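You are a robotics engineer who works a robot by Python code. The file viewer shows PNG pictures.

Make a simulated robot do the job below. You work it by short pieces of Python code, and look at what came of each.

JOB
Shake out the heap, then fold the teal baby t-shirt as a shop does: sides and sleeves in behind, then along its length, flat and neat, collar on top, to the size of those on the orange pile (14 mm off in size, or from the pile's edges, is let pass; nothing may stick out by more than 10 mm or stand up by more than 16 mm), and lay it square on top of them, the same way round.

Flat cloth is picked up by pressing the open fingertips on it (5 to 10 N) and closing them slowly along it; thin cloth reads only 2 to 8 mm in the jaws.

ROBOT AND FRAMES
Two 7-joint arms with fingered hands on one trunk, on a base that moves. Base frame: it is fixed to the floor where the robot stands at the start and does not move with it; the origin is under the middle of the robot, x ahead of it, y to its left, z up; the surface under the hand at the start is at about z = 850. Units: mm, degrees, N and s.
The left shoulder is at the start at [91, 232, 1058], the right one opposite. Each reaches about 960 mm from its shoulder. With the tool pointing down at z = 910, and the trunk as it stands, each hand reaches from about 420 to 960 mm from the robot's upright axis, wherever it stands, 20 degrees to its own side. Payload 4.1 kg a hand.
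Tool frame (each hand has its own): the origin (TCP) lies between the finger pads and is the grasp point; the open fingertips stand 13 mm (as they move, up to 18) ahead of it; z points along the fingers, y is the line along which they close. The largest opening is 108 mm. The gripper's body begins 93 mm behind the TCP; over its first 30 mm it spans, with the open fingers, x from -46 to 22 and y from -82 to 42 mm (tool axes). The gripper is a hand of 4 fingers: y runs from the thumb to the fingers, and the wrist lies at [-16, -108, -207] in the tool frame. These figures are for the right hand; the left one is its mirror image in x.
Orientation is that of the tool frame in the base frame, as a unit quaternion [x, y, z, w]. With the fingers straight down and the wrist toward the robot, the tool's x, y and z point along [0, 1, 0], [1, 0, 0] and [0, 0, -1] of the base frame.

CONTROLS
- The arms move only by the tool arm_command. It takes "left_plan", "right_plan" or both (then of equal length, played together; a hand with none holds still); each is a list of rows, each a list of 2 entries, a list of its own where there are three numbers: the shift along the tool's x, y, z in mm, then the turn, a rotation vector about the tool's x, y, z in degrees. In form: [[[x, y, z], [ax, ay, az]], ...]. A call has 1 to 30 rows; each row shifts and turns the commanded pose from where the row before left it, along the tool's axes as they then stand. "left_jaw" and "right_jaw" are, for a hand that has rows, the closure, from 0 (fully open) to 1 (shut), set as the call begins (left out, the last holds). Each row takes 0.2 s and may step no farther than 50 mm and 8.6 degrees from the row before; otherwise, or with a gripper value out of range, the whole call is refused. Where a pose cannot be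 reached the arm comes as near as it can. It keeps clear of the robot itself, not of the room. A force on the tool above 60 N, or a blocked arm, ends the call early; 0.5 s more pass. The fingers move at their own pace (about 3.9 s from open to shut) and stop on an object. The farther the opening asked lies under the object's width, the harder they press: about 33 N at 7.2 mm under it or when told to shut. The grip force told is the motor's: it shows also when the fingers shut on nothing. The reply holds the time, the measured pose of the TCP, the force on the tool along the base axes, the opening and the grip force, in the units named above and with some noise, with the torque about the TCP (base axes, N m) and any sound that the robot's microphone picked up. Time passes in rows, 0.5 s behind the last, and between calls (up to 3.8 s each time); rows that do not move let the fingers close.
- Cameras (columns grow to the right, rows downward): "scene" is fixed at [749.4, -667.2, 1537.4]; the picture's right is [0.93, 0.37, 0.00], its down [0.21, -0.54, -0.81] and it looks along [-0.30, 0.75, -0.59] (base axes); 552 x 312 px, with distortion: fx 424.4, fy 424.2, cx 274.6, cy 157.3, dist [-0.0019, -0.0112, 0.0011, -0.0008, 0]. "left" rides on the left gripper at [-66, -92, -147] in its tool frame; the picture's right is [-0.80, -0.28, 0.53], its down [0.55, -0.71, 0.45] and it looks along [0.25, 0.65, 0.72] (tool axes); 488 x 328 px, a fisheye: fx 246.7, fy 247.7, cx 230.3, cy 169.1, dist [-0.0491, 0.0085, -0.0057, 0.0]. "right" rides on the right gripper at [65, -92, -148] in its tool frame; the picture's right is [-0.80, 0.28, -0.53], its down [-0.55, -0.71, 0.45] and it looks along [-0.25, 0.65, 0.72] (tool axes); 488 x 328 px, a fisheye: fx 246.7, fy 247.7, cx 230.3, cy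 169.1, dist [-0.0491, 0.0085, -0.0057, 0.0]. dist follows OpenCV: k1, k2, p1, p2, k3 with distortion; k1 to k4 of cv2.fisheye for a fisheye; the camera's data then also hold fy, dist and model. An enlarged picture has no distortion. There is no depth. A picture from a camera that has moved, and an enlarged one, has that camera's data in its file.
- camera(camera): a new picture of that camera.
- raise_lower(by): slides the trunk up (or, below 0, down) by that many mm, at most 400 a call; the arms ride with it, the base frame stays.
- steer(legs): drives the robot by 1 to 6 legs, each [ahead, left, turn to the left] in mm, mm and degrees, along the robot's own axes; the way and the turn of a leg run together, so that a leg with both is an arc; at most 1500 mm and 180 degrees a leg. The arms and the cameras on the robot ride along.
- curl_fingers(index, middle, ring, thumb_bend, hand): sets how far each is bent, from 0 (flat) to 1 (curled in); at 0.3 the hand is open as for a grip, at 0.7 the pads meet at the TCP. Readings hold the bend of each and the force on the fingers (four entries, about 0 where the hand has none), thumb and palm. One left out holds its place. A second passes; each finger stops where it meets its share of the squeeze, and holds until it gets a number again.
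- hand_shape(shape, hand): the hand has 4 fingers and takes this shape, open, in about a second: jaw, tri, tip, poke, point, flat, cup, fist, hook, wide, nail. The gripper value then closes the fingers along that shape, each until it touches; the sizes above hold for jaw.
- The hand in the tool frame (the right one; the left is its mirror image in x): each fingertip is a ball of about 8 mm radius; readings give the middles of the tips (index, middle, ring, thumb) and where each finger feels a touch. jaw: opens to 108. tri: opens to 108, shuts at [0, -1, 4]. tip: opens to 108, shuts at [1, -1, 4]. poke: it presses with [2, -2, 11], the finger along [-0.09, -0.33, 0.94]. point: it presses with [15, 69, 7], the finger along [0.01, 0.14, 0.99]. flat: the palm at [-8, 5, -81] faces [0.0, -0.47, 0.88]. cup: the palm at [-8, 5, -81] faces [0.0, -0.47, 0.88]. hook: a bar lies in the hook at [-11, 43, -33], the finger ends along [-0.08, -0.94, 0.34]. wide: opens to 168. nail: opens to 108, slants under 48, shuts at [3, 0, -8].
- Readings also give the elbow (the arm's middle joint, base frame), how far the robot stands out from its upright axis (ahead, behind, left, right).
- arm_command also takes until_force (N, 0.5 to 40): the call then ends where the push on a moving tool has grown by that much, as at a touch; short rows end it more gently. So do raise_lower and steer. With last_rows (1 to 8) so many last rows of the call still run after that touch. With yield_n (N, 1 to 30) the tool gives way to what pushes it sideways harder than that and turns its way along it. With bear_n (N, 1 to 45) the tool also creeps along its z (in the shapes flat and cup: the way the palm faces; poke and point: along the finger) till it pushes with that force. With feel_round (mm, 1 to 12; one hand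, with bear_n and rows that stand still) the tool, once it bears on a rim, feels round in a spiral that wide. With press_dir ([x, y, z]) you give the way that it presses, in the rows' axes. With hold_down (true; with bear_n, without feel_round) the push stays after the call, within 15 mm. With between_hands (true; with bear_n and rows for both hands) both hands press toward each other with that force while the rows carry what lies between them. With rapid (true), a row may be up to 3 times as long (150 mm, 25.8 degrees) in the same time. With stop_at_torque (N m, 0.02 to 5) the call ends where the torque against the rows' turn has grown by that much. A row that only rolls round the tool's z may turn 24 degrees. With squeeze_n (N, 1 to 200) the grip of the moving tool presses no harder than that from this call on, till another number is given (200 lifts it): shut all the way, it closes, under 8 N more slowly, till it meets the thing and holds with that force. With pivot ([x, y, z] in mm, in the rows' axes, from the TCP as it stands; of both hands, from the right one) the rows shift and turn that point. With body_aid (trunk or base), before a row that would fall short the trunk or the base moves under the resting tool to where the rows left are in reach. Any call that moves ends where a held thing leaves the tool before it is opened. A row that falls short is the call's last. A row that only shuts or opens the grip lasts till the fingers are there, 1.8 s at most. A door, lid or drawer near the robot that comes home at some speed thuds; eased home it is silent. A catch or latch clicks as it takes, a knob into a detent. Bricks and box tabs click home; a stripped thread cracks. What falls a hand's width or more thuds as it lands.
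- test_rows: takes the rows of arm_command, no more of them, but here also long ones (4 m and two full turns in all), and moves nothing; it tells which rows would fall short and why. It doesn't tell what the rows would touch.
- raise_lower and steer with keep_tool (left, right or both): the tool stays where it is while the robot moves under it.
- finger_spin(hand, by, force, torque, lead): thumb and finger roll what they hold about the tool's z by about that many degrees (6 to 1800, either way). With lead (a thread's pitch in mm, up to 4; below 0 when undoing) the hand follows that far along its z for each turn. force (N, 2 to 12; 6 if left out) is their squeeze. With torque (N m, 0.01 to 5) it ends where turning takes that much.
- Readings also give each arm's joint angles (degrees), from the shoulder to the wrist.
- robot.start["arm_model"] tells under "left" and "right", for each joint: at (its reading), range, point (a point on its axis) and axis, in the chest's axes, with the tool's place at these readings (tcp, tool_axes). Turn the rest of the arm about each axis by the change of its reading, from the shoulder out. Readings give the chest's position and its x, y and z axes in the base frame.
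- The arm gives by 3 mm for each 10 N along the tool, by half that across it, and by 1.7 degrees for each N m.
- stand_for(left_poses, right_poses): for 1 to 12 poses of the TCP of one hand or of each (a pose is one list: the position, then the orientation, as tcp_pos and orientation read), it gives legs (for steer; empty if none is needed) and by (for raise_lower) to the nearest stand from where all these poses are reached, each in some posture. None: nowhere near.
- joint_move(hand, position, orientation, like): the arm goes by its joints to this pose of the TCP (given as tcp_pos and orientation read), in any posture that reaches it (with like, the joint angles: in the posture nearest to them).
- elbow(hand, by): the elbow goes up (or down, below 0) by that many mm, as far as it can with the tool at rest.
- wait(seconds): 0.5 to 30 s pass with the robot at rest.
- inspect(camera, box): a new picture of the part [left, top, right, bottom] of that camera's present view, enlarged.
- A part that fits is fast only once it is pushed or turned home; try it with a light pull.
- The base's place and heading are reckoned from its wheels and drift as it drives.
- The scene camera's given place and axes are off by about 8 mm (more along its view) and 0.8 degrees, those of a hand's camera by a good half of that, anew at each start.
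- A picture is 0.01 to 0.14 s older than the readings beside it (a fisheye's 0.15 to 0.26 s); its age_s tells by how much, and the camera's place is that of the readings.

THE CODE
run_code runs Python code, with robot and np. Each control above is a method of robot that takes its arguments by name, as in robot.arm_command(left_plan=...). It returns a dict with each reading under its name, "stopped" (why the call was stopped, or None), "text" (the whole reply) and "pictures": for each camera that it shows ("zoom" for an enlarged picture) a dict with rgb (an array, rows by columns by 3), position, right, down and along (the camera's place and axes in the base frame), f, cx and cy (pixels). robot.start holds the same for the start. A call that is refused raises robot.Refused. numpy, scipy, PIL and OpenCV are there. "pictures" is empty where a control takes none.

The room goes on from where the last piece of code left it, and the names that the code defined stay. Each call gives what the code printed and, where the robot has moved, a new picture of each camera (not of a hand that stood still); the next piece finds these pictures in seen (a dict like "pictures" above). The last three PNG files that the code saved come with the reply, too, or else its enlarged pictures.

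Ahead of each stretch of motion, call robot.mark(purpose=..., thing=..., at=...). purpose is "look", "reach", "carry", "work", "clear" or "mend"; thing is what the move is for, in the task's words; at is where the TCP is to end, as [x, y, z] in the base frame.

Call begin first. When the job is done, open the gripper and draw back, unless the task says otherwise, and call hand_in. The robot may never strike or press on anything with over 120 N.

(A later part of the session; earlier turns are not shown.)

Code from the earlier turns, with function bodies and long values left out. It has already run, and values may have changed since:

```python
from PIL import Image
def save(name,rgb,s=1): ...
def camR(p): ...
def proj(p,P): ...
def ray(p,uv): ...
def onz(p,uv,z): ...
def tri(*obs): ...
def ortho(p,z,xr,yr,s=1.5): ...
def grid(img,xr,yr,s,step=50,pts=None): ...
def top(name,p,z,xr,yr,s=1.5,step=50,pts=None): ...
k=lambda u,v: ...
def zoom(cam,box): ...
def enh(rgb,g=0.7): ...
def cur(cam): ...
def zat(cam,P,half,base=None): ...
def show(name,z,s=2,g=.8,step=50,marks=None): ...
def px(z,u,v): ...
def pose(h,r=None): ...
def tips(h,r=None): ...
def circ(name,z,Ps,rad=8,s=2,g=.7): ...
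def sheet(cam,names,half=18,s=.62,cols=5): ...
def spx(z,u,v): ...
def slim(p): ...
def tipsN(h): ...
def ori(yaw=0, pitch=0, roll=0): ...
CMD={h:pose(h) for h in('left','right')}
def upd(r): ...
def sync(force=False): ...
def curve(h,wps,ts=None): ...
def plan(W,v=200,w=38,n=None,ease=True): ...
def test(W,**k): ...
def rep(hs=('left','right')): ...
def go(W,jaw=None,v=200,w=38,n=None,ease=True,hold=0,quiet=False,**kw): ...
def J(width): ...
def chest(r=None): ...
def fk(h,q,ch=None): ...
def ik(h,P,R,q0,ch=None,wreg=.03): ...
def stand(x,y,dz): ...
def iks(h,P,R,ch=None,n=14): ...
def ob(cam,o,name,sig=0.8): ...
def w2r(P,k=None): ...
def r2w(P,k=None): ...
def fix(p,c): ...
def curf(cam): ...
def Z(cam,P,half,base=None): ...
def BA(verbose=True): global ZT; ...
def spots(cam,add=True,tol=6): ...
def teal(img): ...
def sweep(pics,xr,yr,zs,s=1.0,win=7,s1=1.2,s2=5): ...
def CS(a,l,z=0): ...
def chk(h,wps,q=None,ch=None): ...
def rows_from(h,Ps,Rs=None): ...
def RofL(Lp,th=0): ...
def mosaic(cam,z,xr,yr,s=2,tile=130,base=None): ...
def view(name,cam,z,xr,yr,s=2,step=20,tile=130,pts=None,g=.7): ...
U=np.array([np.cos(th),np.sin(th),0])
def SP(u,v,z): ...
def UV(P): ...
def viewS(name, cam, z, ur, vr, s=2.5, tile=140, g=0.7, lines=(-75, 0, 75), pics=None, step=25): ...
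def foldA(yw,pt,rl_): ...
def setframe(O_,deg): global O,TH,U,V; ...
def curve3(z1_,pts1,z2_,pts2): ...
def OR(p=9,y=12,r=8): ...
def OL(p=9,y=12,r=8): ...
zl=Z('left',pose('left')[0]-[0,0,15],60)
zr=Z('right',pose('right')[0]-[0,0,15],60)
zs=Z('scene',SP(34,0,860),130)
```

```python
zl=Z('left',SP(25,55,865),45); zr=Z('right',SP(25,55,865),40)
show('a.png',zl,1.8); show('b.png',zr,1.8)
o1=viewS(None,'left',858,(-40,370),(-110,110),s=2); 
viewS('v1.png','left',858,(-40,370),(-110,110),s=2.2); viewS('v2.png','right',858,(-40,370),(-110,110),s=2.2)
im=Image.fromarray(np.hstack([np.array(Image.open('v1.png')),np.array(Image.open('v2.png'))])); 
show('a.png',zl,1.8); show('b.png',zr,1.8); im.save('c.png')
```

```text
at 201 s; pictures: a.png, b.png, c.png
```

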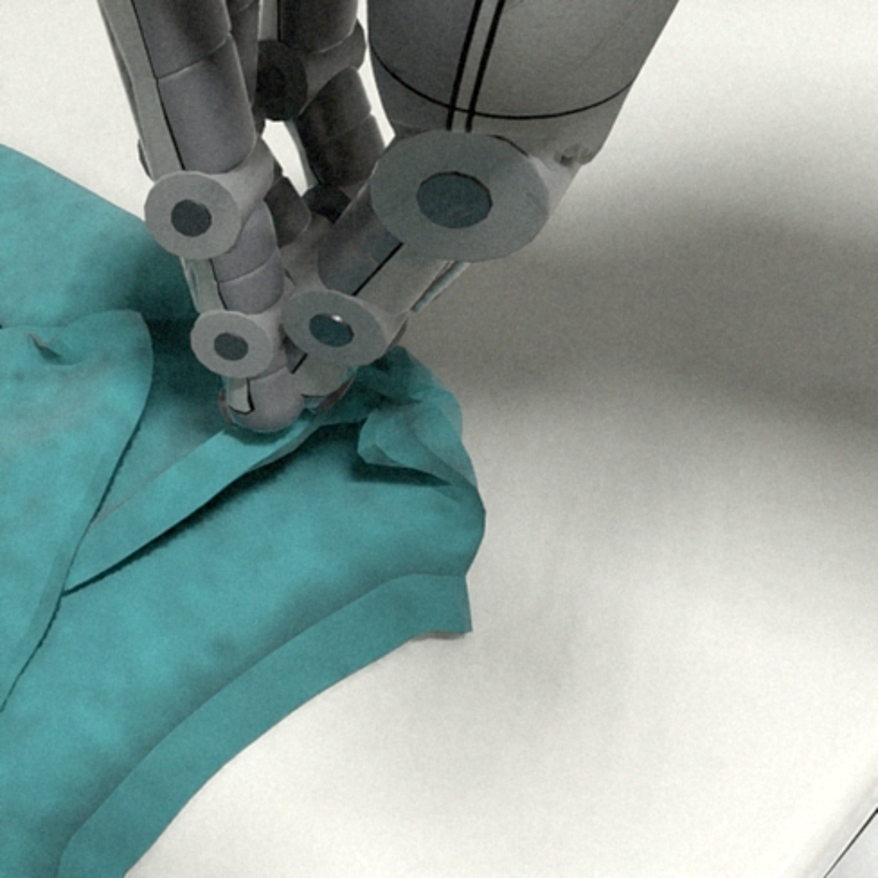

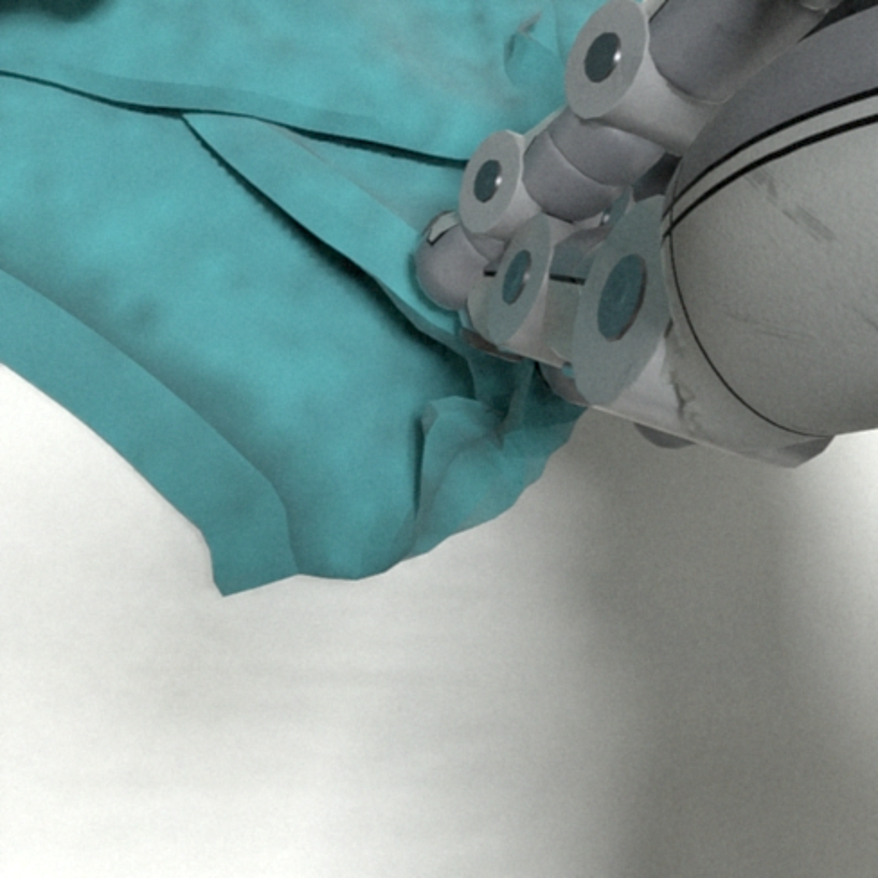

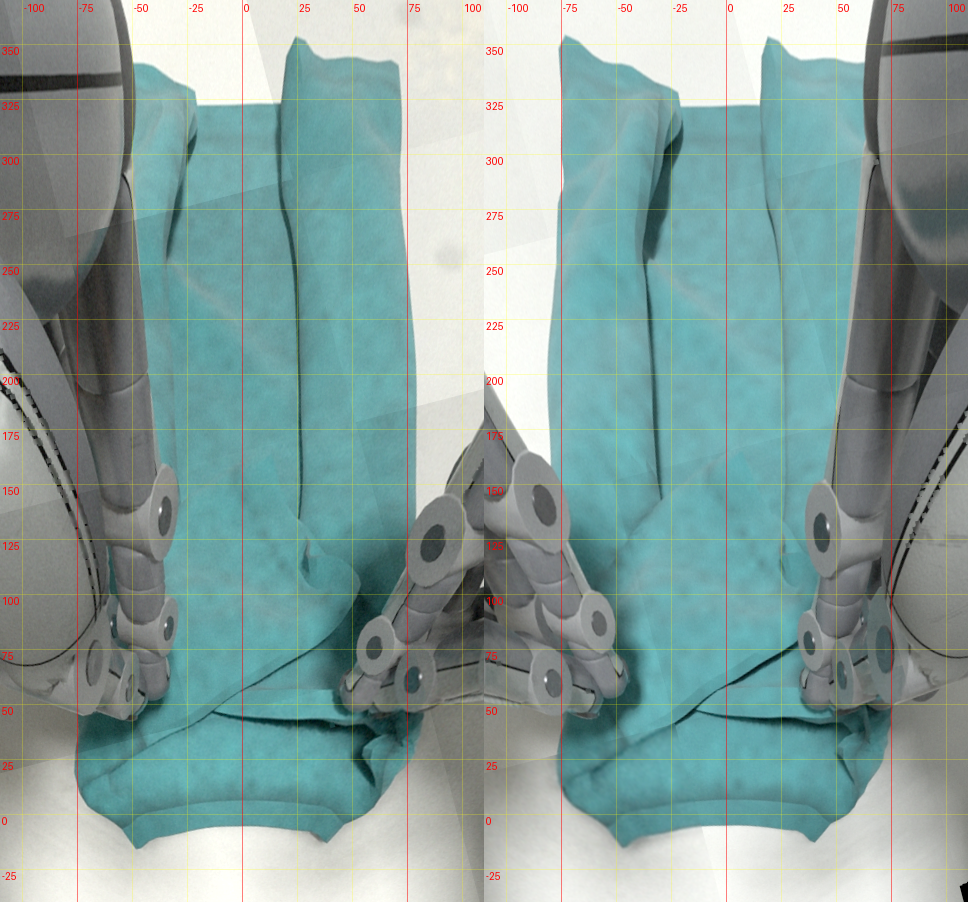

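```python
sync()
pr=SP(33,44,874)
robot.mark(purpose='mend',thing='teal baby t-shirt',at=pr.tolist())
r=go({'right':[(pr,OR(5))],'left':[(SP(60,-56,905),OL(4))]},jaw={'left':J(44)},v=45)
robot.mark(purpose='clear',thing='teal baby t-shirt',at=SP(33,44,878).tolist())
r=go({'right':[(SP(33,44,878),OR(5))],'left':[(SP(90,-58,915),OL(3))]},jaw={'right':J(44)},n=6)
for h in ('left','right'):
    p,R=pose(h); print(h,R.inv().apply(tips(h)-p).round(1).tolist())
zl=Z('left',SP(30,50,865),55); zr=Z('right',SP(25,50,865),50)
show('a.png',zl,1.6); show('b.png',zr,1.6)
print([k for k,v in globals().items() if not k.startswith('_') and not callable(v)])
```

```text
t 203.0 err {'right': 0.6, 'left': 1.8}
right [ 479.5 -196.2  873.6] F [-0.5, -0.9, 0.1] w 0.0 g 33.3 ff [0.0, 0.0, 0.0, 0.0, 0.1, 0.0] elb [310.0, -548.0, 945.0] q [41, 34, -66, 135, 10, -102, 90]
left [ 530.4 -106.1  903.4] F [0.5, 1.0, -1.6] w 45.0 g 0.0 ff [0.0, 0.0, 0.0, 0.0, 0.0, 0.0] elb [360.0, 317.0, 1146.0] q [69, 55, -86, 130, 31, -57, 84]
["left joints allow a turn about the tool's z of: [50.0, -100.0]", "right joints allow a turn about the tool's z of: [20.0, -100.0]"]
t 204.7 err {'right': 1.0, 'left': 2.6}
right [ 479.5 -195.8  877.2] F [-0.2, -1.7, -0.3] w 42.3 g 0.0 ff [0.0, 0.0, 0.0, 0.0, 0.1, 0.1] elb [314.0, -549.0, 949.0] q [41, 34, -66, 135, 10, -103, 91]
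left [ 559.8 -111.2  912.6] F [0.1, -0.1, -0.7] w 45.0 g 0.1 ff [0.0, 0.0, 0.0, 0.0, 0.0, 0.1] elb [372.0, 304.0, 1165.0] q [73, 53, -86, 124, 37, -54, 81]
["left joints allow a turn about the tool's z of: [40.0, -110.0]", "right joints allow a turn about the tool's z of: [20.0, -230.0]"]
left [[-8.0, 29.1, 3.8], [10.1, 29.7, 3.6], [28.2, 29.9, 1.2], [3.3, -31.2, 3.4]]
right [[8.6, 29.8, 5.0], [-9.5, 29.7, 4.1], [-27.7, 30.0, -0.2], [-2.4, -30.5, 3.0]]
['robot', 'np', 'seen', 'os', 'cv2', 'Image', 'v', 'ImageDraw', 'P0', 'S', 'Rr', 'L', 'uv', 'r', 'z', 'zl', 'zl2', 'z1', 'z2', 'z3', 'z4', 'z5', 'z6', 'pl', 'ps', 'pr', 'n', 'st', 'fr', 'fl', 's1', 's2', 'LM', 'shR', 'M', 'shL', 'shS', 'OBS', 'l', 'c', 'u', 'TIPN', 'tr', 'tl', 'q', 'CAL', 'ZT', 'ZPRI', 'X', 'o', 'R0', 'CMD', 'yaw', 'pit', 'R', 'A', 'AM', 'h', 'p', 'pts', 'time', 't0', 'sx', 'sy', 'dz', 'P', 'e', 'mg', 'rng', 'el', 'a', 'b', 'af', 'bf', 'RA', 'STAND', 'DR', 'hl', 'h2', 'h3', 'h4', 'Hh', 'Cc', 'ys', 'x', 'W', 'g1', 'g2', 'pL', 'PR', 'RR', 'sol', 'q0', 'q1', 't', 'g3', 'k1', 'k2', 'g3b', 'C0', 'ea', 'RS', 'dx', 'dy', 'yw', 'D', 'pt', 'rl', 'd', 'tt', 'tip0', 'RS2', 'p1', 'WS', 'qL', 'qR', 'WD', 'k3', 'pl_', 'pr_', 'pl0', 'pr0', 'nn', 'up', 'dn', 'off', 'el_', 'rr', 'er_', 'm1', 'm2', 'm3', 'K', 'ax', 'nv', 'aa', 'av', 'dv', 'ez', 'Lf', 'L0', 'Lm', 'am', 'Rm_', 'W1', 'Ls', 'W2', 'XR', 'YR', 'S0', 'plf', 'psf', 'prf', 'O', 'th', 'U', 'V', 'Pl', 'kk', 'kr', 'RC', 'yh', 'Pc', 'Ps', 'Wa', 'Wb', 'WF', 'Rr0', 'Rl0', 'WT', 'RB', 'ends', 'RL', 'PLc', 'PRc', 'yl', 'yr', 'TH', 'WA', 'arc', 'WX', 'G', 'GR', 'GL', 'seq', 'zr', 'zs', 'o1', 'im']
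at 205 s; pictures: scene, right, left, a.png, b.png
```

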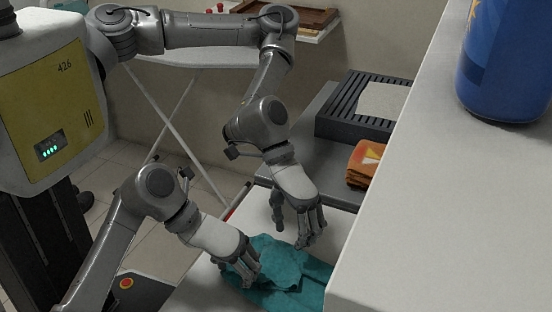

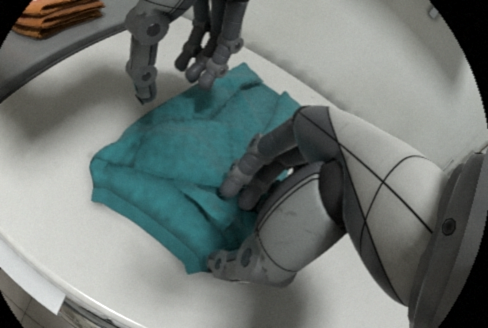

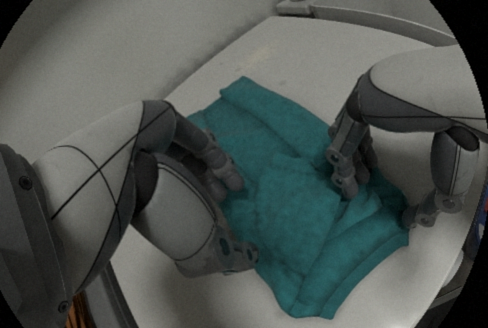

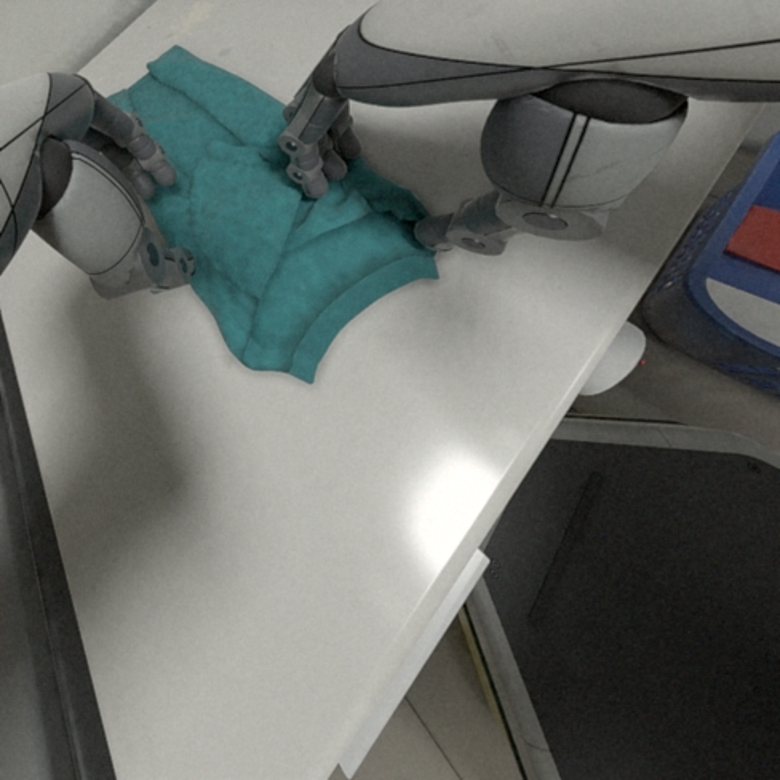

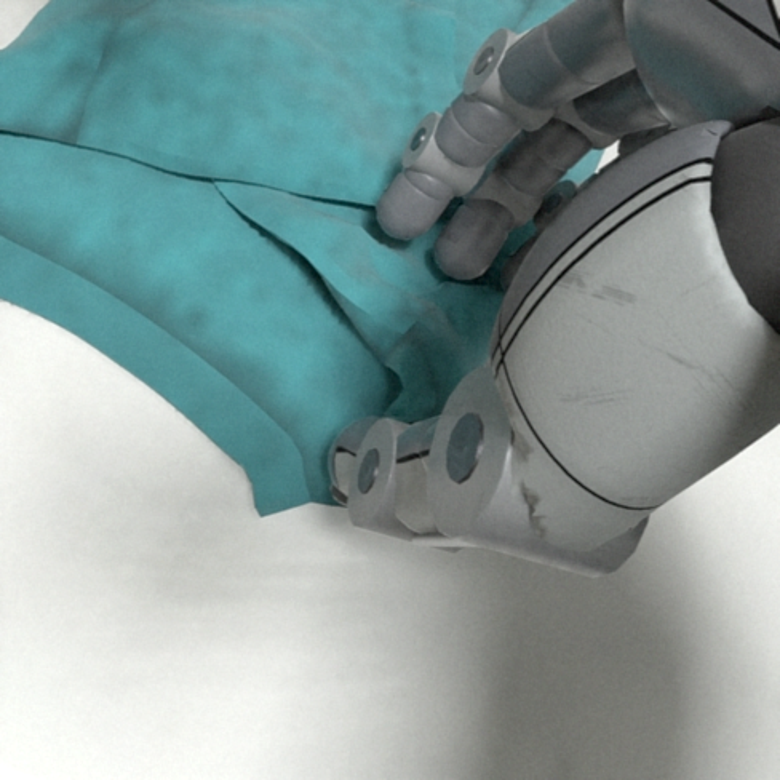

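```python
sync()
RRh=OR(2,15,6); RLh=OL(2,15,6)
W={'right':[(SP(45,48,905),OR(4)),(SP(150,52,925),OR(3,13,7)),(SP(288,50,908),RRh)],
   'left':[(SP(115,-58,920),OL(3)),(SP(190,-57,925),OL(3,13,7)),(SP(288,-54,908),RLh)]}
print(test(W))
robot.mark(purpose='reach',thing='teal baby t-shirt',at=W['right'][-1][0].tolist())
r=go(W,v=180)
zl=Z('left',SP(300,0,860),95); zr=Z('right',SP(300,0,860),95); zs=Z('scene',SP(50,0,860),110)
show('a.png',zl,1.8); show('b.png',zr,1.8); show('c.png',zs,1.8)
```

```text
8 rows: every row is in reach
left fingertips at the last pose, as now bent (base frame): [[772.0, -188.0, 908.0], [782.0, -173.0, 906.0], [791.0, -157.0, 907.0], [726.0, -149.0, 905.0]]
right fingertips at the last pose, as now bent (base frame): [[756.0, -256.0, 905.0], [755.0, -275.0, 904.0], [756.0, -292.0, 906.0], [696.0, -267.0, 903.0]]
None
t 207.2 err {'right': 0.4, 'left': 2.5}
right [ 725.7 -265.9  908.2] F [0.3, -1.6, 0.4] w 42.3 g 0.0 ff [0.0, 0.1, 0.2, 0.0, 0.1, 0.1] elb [375.0, -547.0, 1038.0] q [56, 37, -52, 96, 35, -75, 64]
left [ 751.6 -167.   909.7] F [-1.0, 0.8, -1.1] w 45.0 g 0.0 ff [0.0, 0.0, 0.1, 0.0, 0.0, 0.0] elb [434.0, 169.0, 1184.0] q [84, 34, -90, 80, 66, -38, 51]
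["left joints allow a turn about the tool's z of: [60.0, -40.0]", "right joints allow a turn about the tool's z of: [40.0, -110.0]"]
at 207 s; pictures: scene, right, left, a.png, b.png, c.png
```

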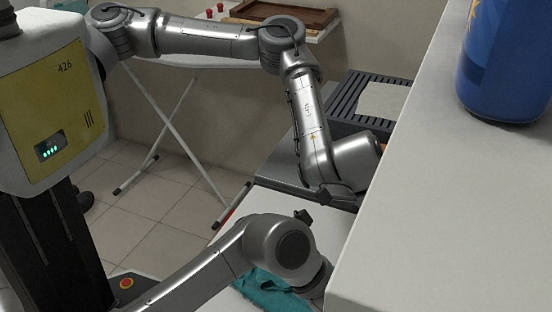

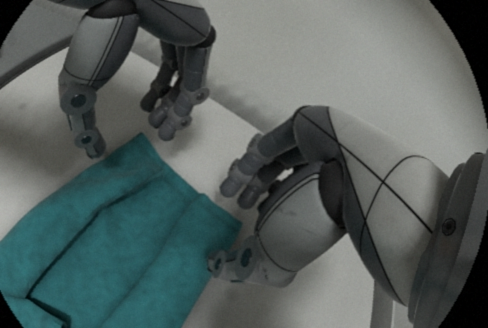

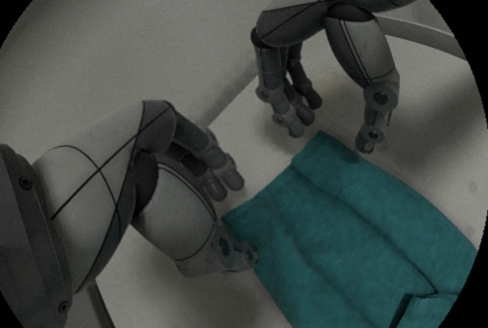

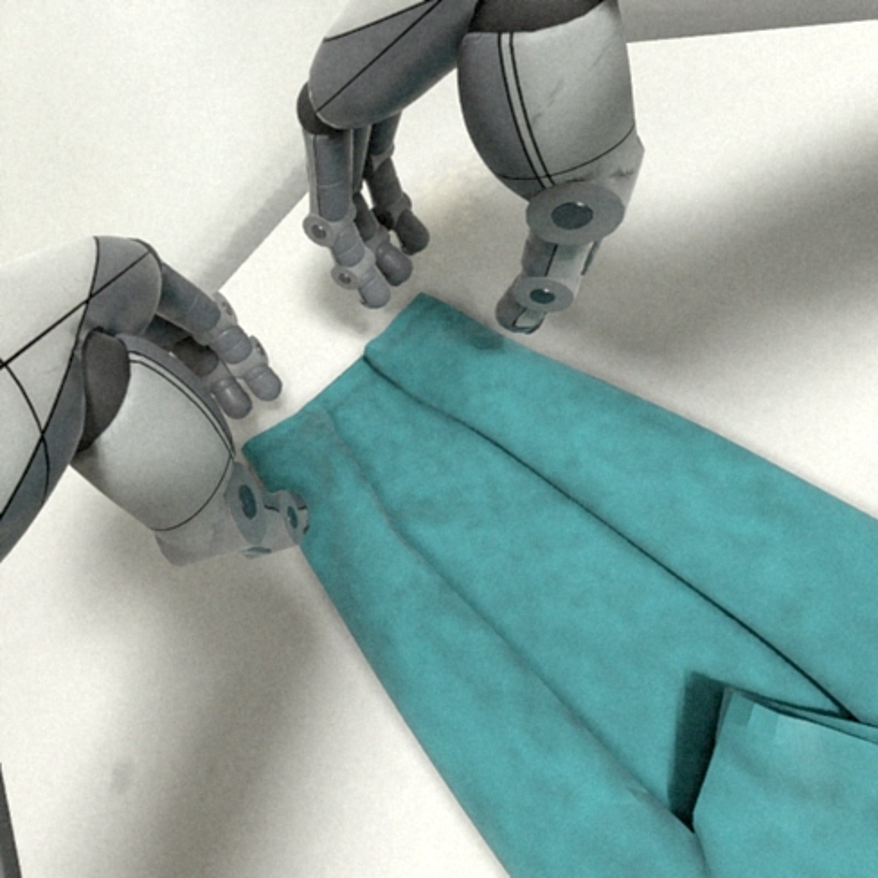

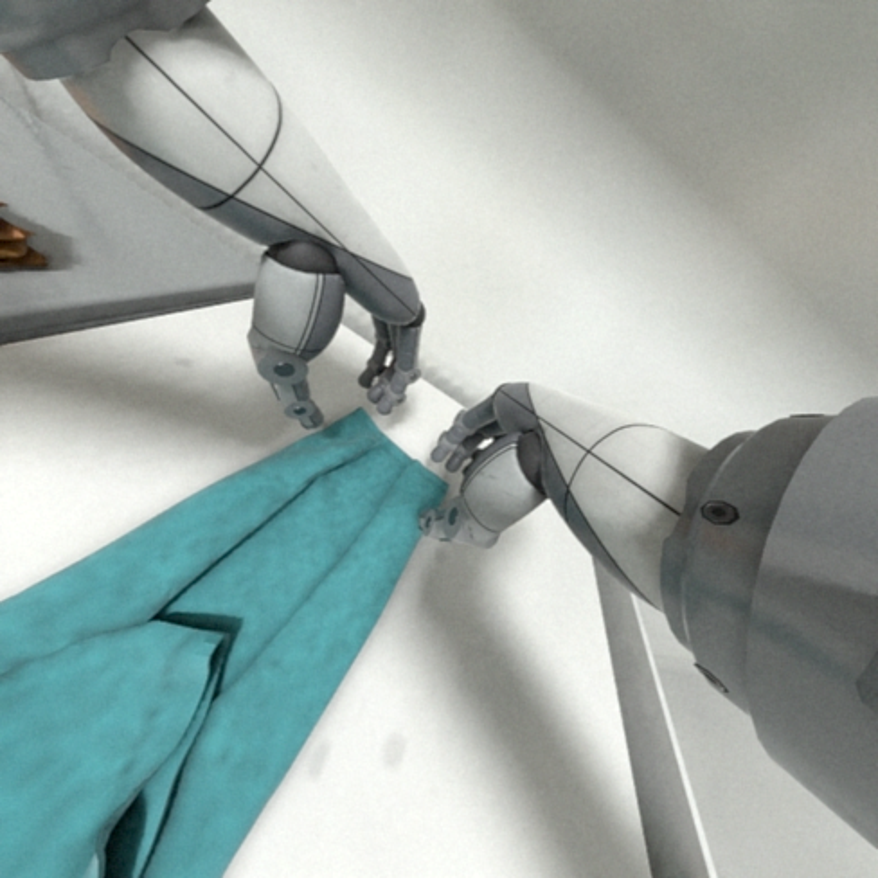

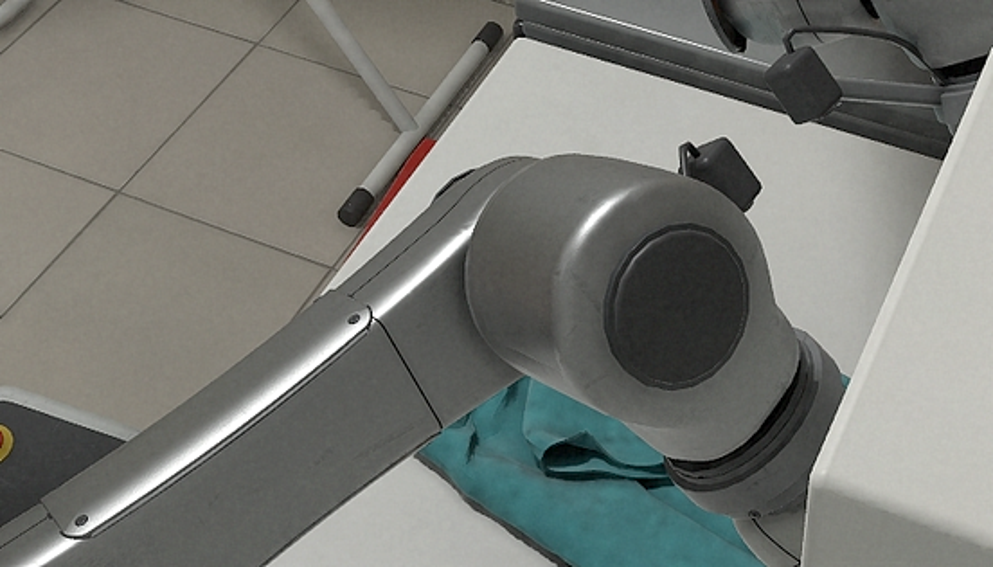

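```python
Oo=[]
for cam in ('left','right'):
    viewS('v1.png',cam,860,(230,360),(-105,105),s=4.2,tile=110,step=10); Oo.append(np.array(Image.open('v1.png')))
Image.fromarray(np.vstack(Oo)).save('c.png')
Oo=[]
for cam in ('left','right'):
    viewS('v1.png',cam,860,(90,260),(-105,105),s=2.6,tile=110); Oo.append(np.array(Image.open('v1.png')))
Image.fromarray(np.hstack(Oo)).save('b.png')
```

```text
at 207 s; pictures: c.png, v1.png, b.png
```

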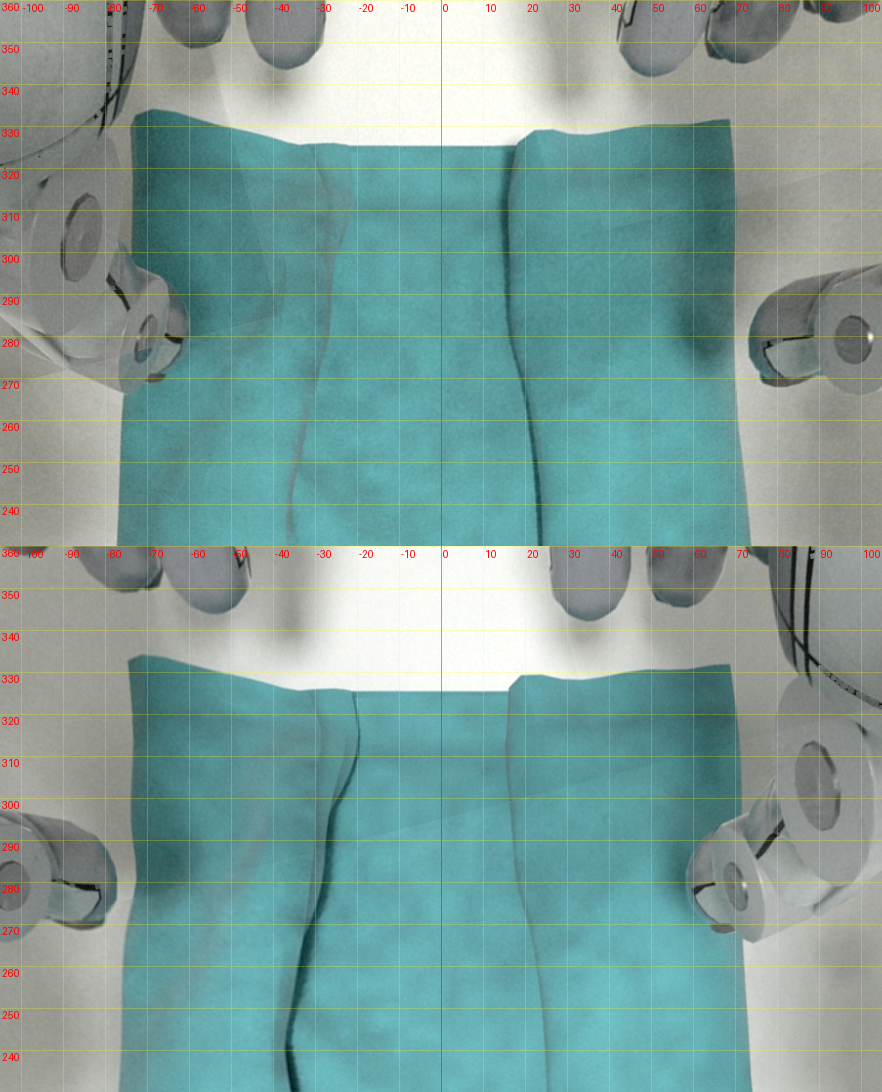

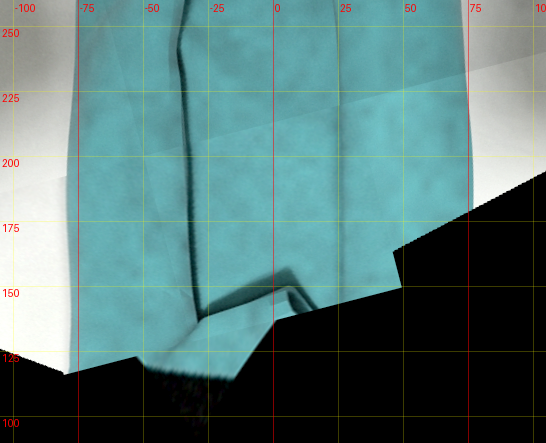

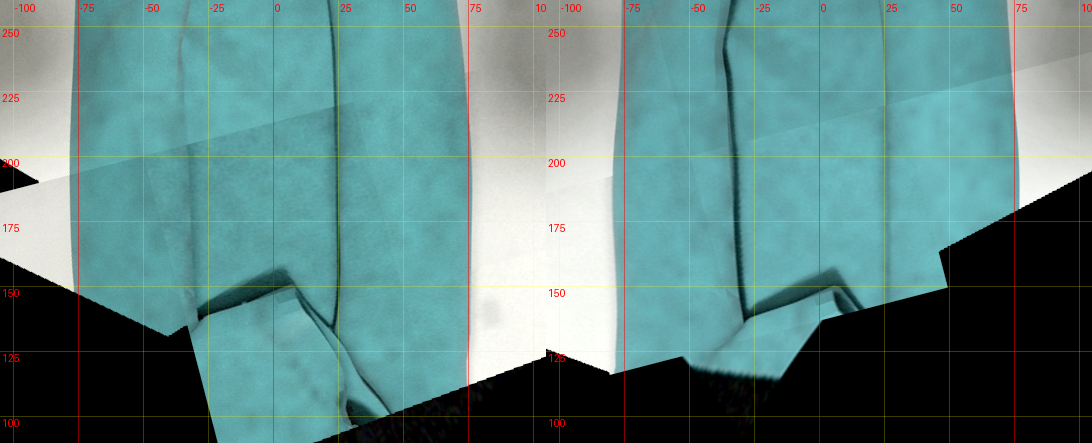

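```python
sync()
gR=SP(295,46,869); gL=SP(295,-51,869)
robot.mark(purpose='reach',thing='teal baby t-shirt',at=gR.tolist())
r=go({'right':[(gR,RRh)],'left':[(gL,RLh)]},v=70)
for h in ('left','right'): print(h,[UV(t) for t in tips(h)])
Z0=[[0,0,0],[0,0,0]]
r=upd(robot.arm_command(left_plan=[Z0]*5,right_plan=[Z0]*5,bear_n=8))
print(r['stopped']); rep()
for h in ('left','right'): print(h,[UV(t) for t in tips(h)])
print([l for l in r['text'].split('\n') if not l.startswith(('left_','right_','clock','trunk','robot x','stands','chest'))])
zl=Z('left',SP(295,0,860),75); zr=Z('right',SP(295,0,860),75)
show('a.png',zl,1.8); show('b.png',zr,1.8)
```

```text
t 208.6 err {'right': 0.5, 'left': 0.5}
right [ 733.1 -263.3  868.8] F [0.0, 0.1, 1.3] w 42.6 g 0.1 ff [0.0, 0.0, 0.0, 0.0, 0.0, 0.0] elb [370.0, -537.0, 1019.1] q [54, 35, -54, 92, 32, -71, 64]
left [ 757.8 -169.5  868.9] F [0.4, 0.8, -0.3] w 45.0 g 0.1 ff [0.0, 0.1, 0.0, 0.0, 0.0, 0.0] elb [435.0, 157.0, 1155.0] q [81, 30, -90, 76, 64, -36, 50]
["left joints allow a turn about the tool's z of: [10.0, -40.0]", "right joints allow a turn about the tool's z of: [40.0, -100.0]"]
left [(321.3, -35.8, 867.0), (326.6, -53.0, 865.4), (331.5, -70.6, 865.9), (266.1, -62.3, 864.0)]
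right [(321.4, 29.0, 865.9), (326.0, 46.5, 864.8), (331.1, 64.4, 867.1), (266.5, 55.8, 864.3)]
None
left [ 757.5 -170.2  866.5] F [0.9, 2.4, 8.6] w 42.3 g 0.0 ff [0.0, 0.0, 0.1, 0.0, 0.0, 0.1] elb [435.0, 154.0, 1153.0] q [81, 30, -90, 75, 64, -36, 49]
right [ 733.1 -262.7  867. ] F [0.1, -1.7, 7.1] w 42.9 g 0.0 ff [0.1, 0.0, 0.0, 0.0, 0.0, 0.0] elb [370.0, -535.0, 1018.0] q [54, 35, -54, 91, 32, -70, 64]
left [(321.2, -35.1, 864.6), (325.1, -51.7, 862.7), (331.4, -69.9, 863.6), (267.4, -60.7, 861.9)]
right [(321.3, 28.4, 864.1), (325.9, 45.9, 863.0), (330.9, 63.8, 865.3), (266.3, 55.2, 862.5)]
["left joints allow a turn about the tool's z of: [10.0, -40.0]", "right joints allow a turn about the tool's z of: [40.0, -110.0]"]
at 210 s; pictures: scene, right, left, a.png, b.png
```

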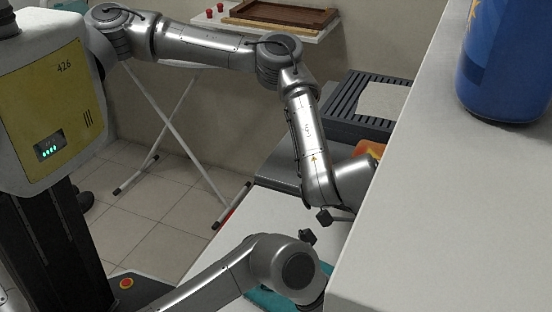

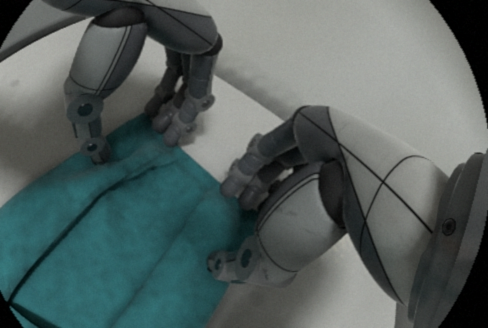

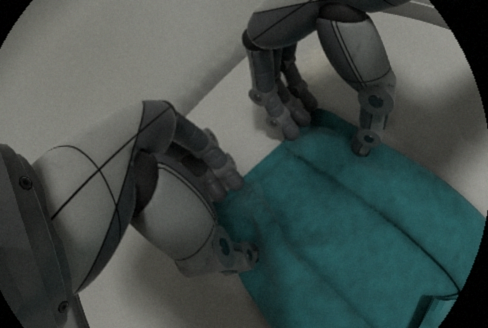

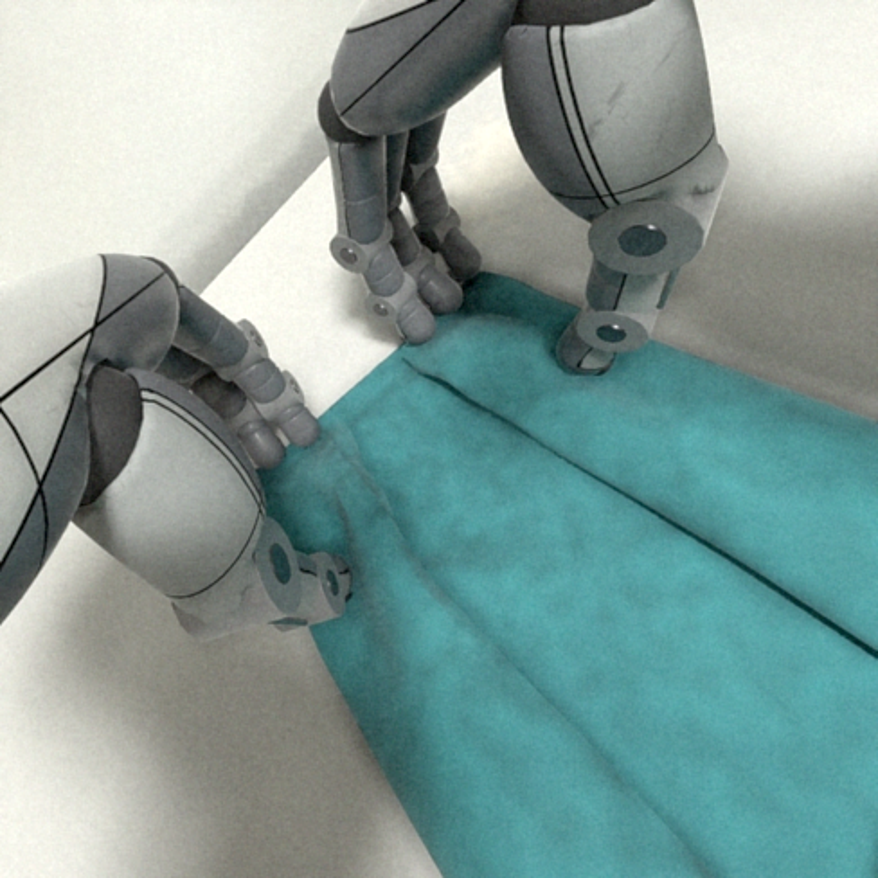

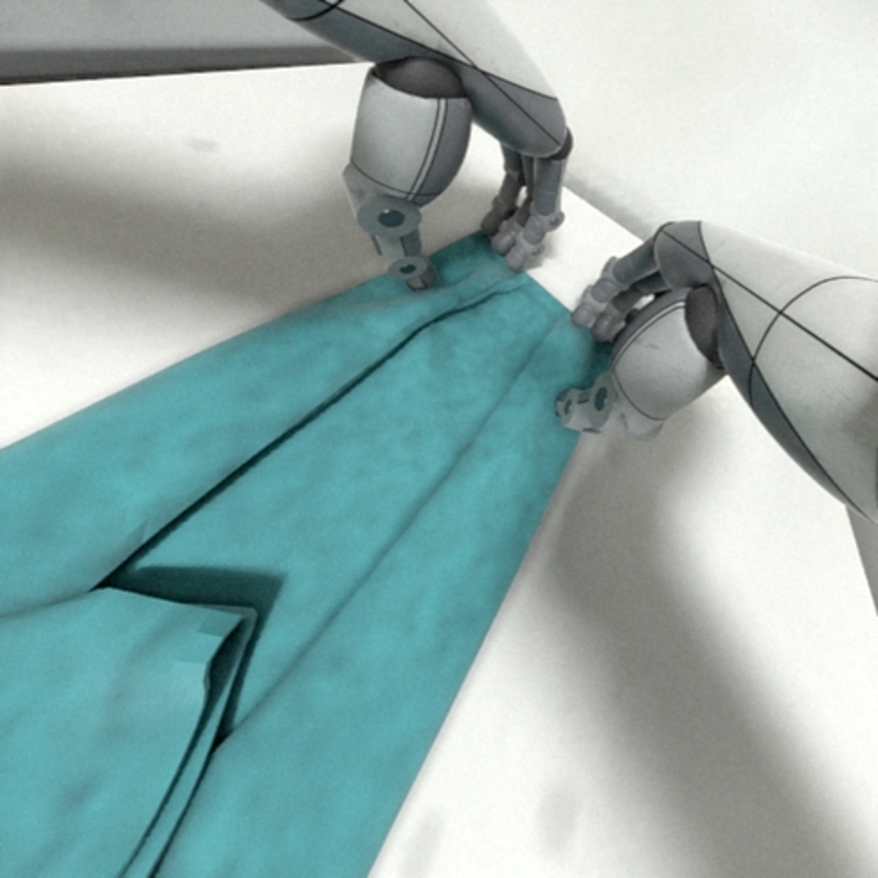

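```python
r=upd(robot.arm_command(left_plan=[Z0]*6,right_plan=[Z0]*6,left_jaw=J(18),right_jaw=J(18),bear_n=8))
print(r['stopped']); rep()
for h in ('left','right'): print(h,[UV(t) for t in tips(h)])
def ex(r): print([l for l in r['text'].split('\n') if not l.startswith(('left_','right_','clock','trunk','robot x','stands','chest','left joints','right joints'))])
ex(r)
zl=Z('left',SP(295,0,860),75); zr=Z('right',SP(295,0,860),60)
show('a.png',zl,1.8); show('b.png',zr,1.8)
```

```text
None
left [ 758.1 -172.1  865. ] F [2.7, -0.1, 8.2] w 11.7 g 0.9 ff [0.0, 0.0, 0.1, 0.1, 0.1, 0.1] elb [435.0, 154.0, 1150.0] q [80, 30, -90, 75, 63, -36, 50]
right [ 734.  -262.1  865.1] F [0.9, -0.7, 8.8] w 12.9 g 0.6 ff [0.0, 0.0, 0.1, 0.0, 0.0, 0.0] elb [370.0, -535.0, 1017.0] q [54, 35, -54, 91, 32, -70, 64]
left [(305.1, -36.8, 862.5), (310.8, -54.9, 861.4), (311.7, -73.3, 861.8), (286.4, -51.0, 862.7)]
right [(304.1, 32.2, 863.2), (309.7, 50.0, 861.4), (309.2, 68.2, 863.0), (283.9, 46.3, 863.3)]
[]
at 213 s; pictures: scene, right, left, a.png, b.png
```

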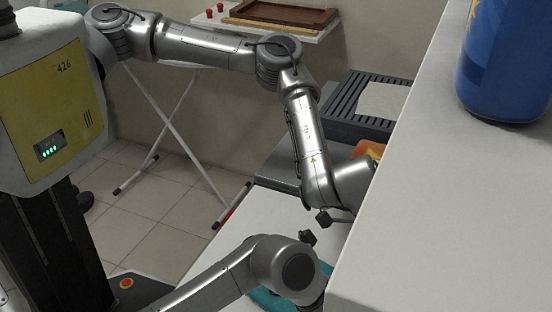

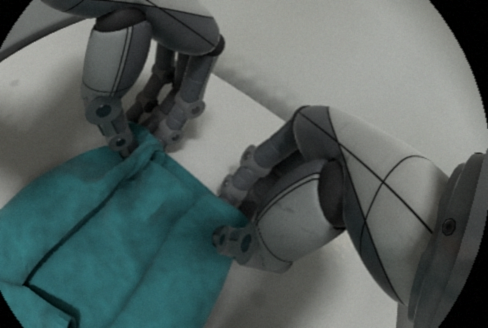

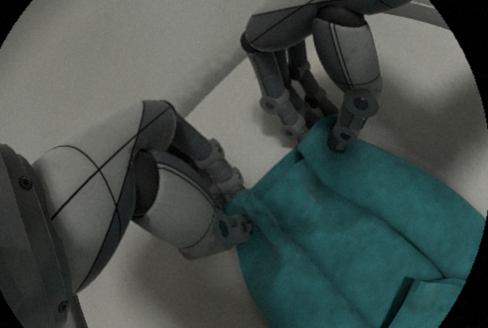

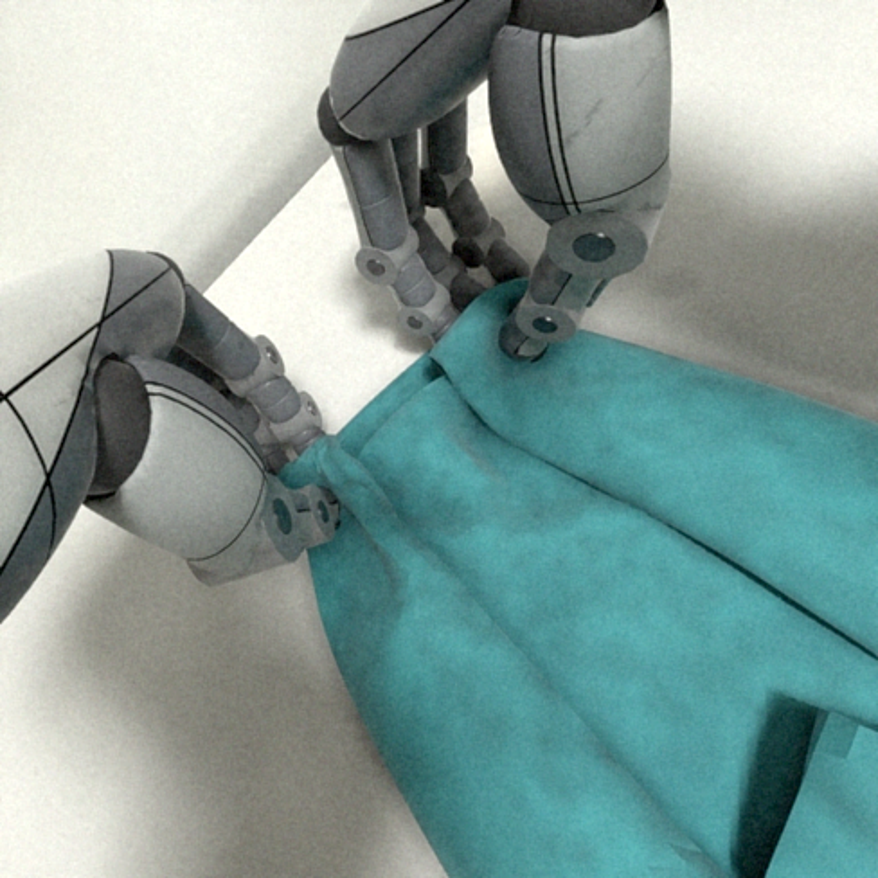

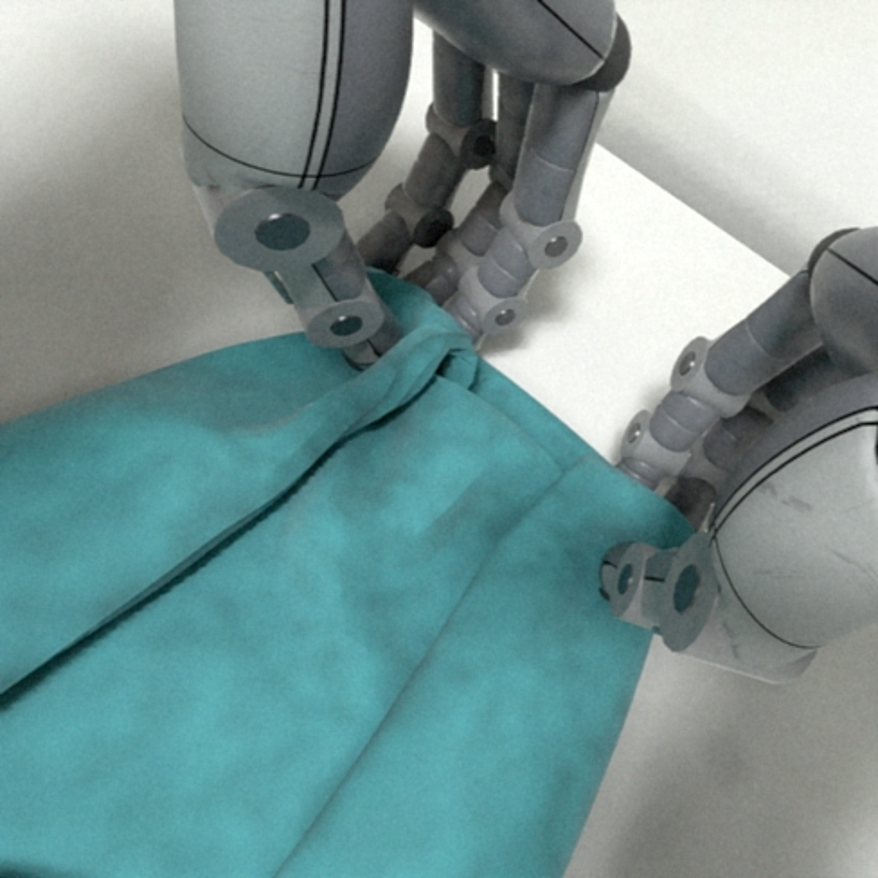

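```python
r=upd(robot.arm_command(left_plan=[Z0]*4,right_plan=[Z0]*4,left_jaw=1.0,right_jaw=1.0,bear_n=6))
print(r['stopped']); rep()
for h in ('left','right'): print(h,[UV(t) for t in tips(h)])
ex(r)
zl=Z('left',SP(295,0,860),75); zr=Z('right',SP(295,0,860),60)
show('a.png',zl,1.5); show('b.png',zr,1.5)
sync(True)
W={'right':[(SP(291,46,880),RRh),(SP(278,46,905),OR(4,15,6))],'left':[(SP(291,-50,880),RLh),(SP(278,-50,905),OL(4,15,6))]}
robot.mark(purpose='work',thing='teal baby t-shirt',at=W['right'][-1][0].tolist())
r=go(W,v=70)
zl=Z('left',SP(278,0,885),75); zr=Z('right',SP(278,0,885),60)
Image.fromarray(np.hstack([show(None,zl,1.5),show(None,zr,1.5)])).save('c.png')
```

```text
None
left [ 757.7 -171.2  864.8] F [1.7, 1.5, 6.0] w 5.4 g 33.1 ff [0.1, 0.0, 0.0, 0.0, 0.0, 0.0] elb [434.0, 154.0, 1150.0] q [80, 30, -90, 75, 63, -36, 50]
right [ 733.3 -262.2  865.6] F [-0.5, -0.1, 6.3] w 4.8 g 33.4 ff [0.0, 0.0, 0.0, 0.0, 0.1, 0.1] elb [369.0, -535.0, 1017.0] q [54, 35, -54, 91, 32, -70, 64]
left [(302.7, -36.1, 862.2), (307.2, -55.6, 862.0), (307.2, -74.5, 861.8), (291.0, -49.7, 865.4)]
right [(303.4, 33.9, 863.1), (307.0, 50.1, 862.0), (306.1, 69.8, 862.4), (287.3, 45.5, 863.5)]
[]
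t 215.8 err {'right': 3.8, 'left': 4.4}
right [ 716.9 -260.4  901.3] F [0.9, -1.0, -0.1] w 3.9 g 33.2 ff [0.0, 0.1, 0.0, 0.0, 0.1, 0.0] elb [369.0, -545.0, 1025.0] q [54, 36, -52, 98, 31, -76, 66]
left [ 740.4 -166.6  900.6] F [0.3, -0.3, -1.1] w 1.8 g 33.0 ff [0.0, 0.0, 0.1, 0.0, 0.1, 0.0] elb [430.0, 182.0, 1168.0] q [81, 35, -88, 84, 60, -39, 55]
["left joints allow a turn about the tool's z of: [20.0, -40.0]", "right joints allow a turn about the tool's z of: [40.0, -130.0]"]
at 216 s; pictures: scene, right, left, a.png, b.png, c.png
```

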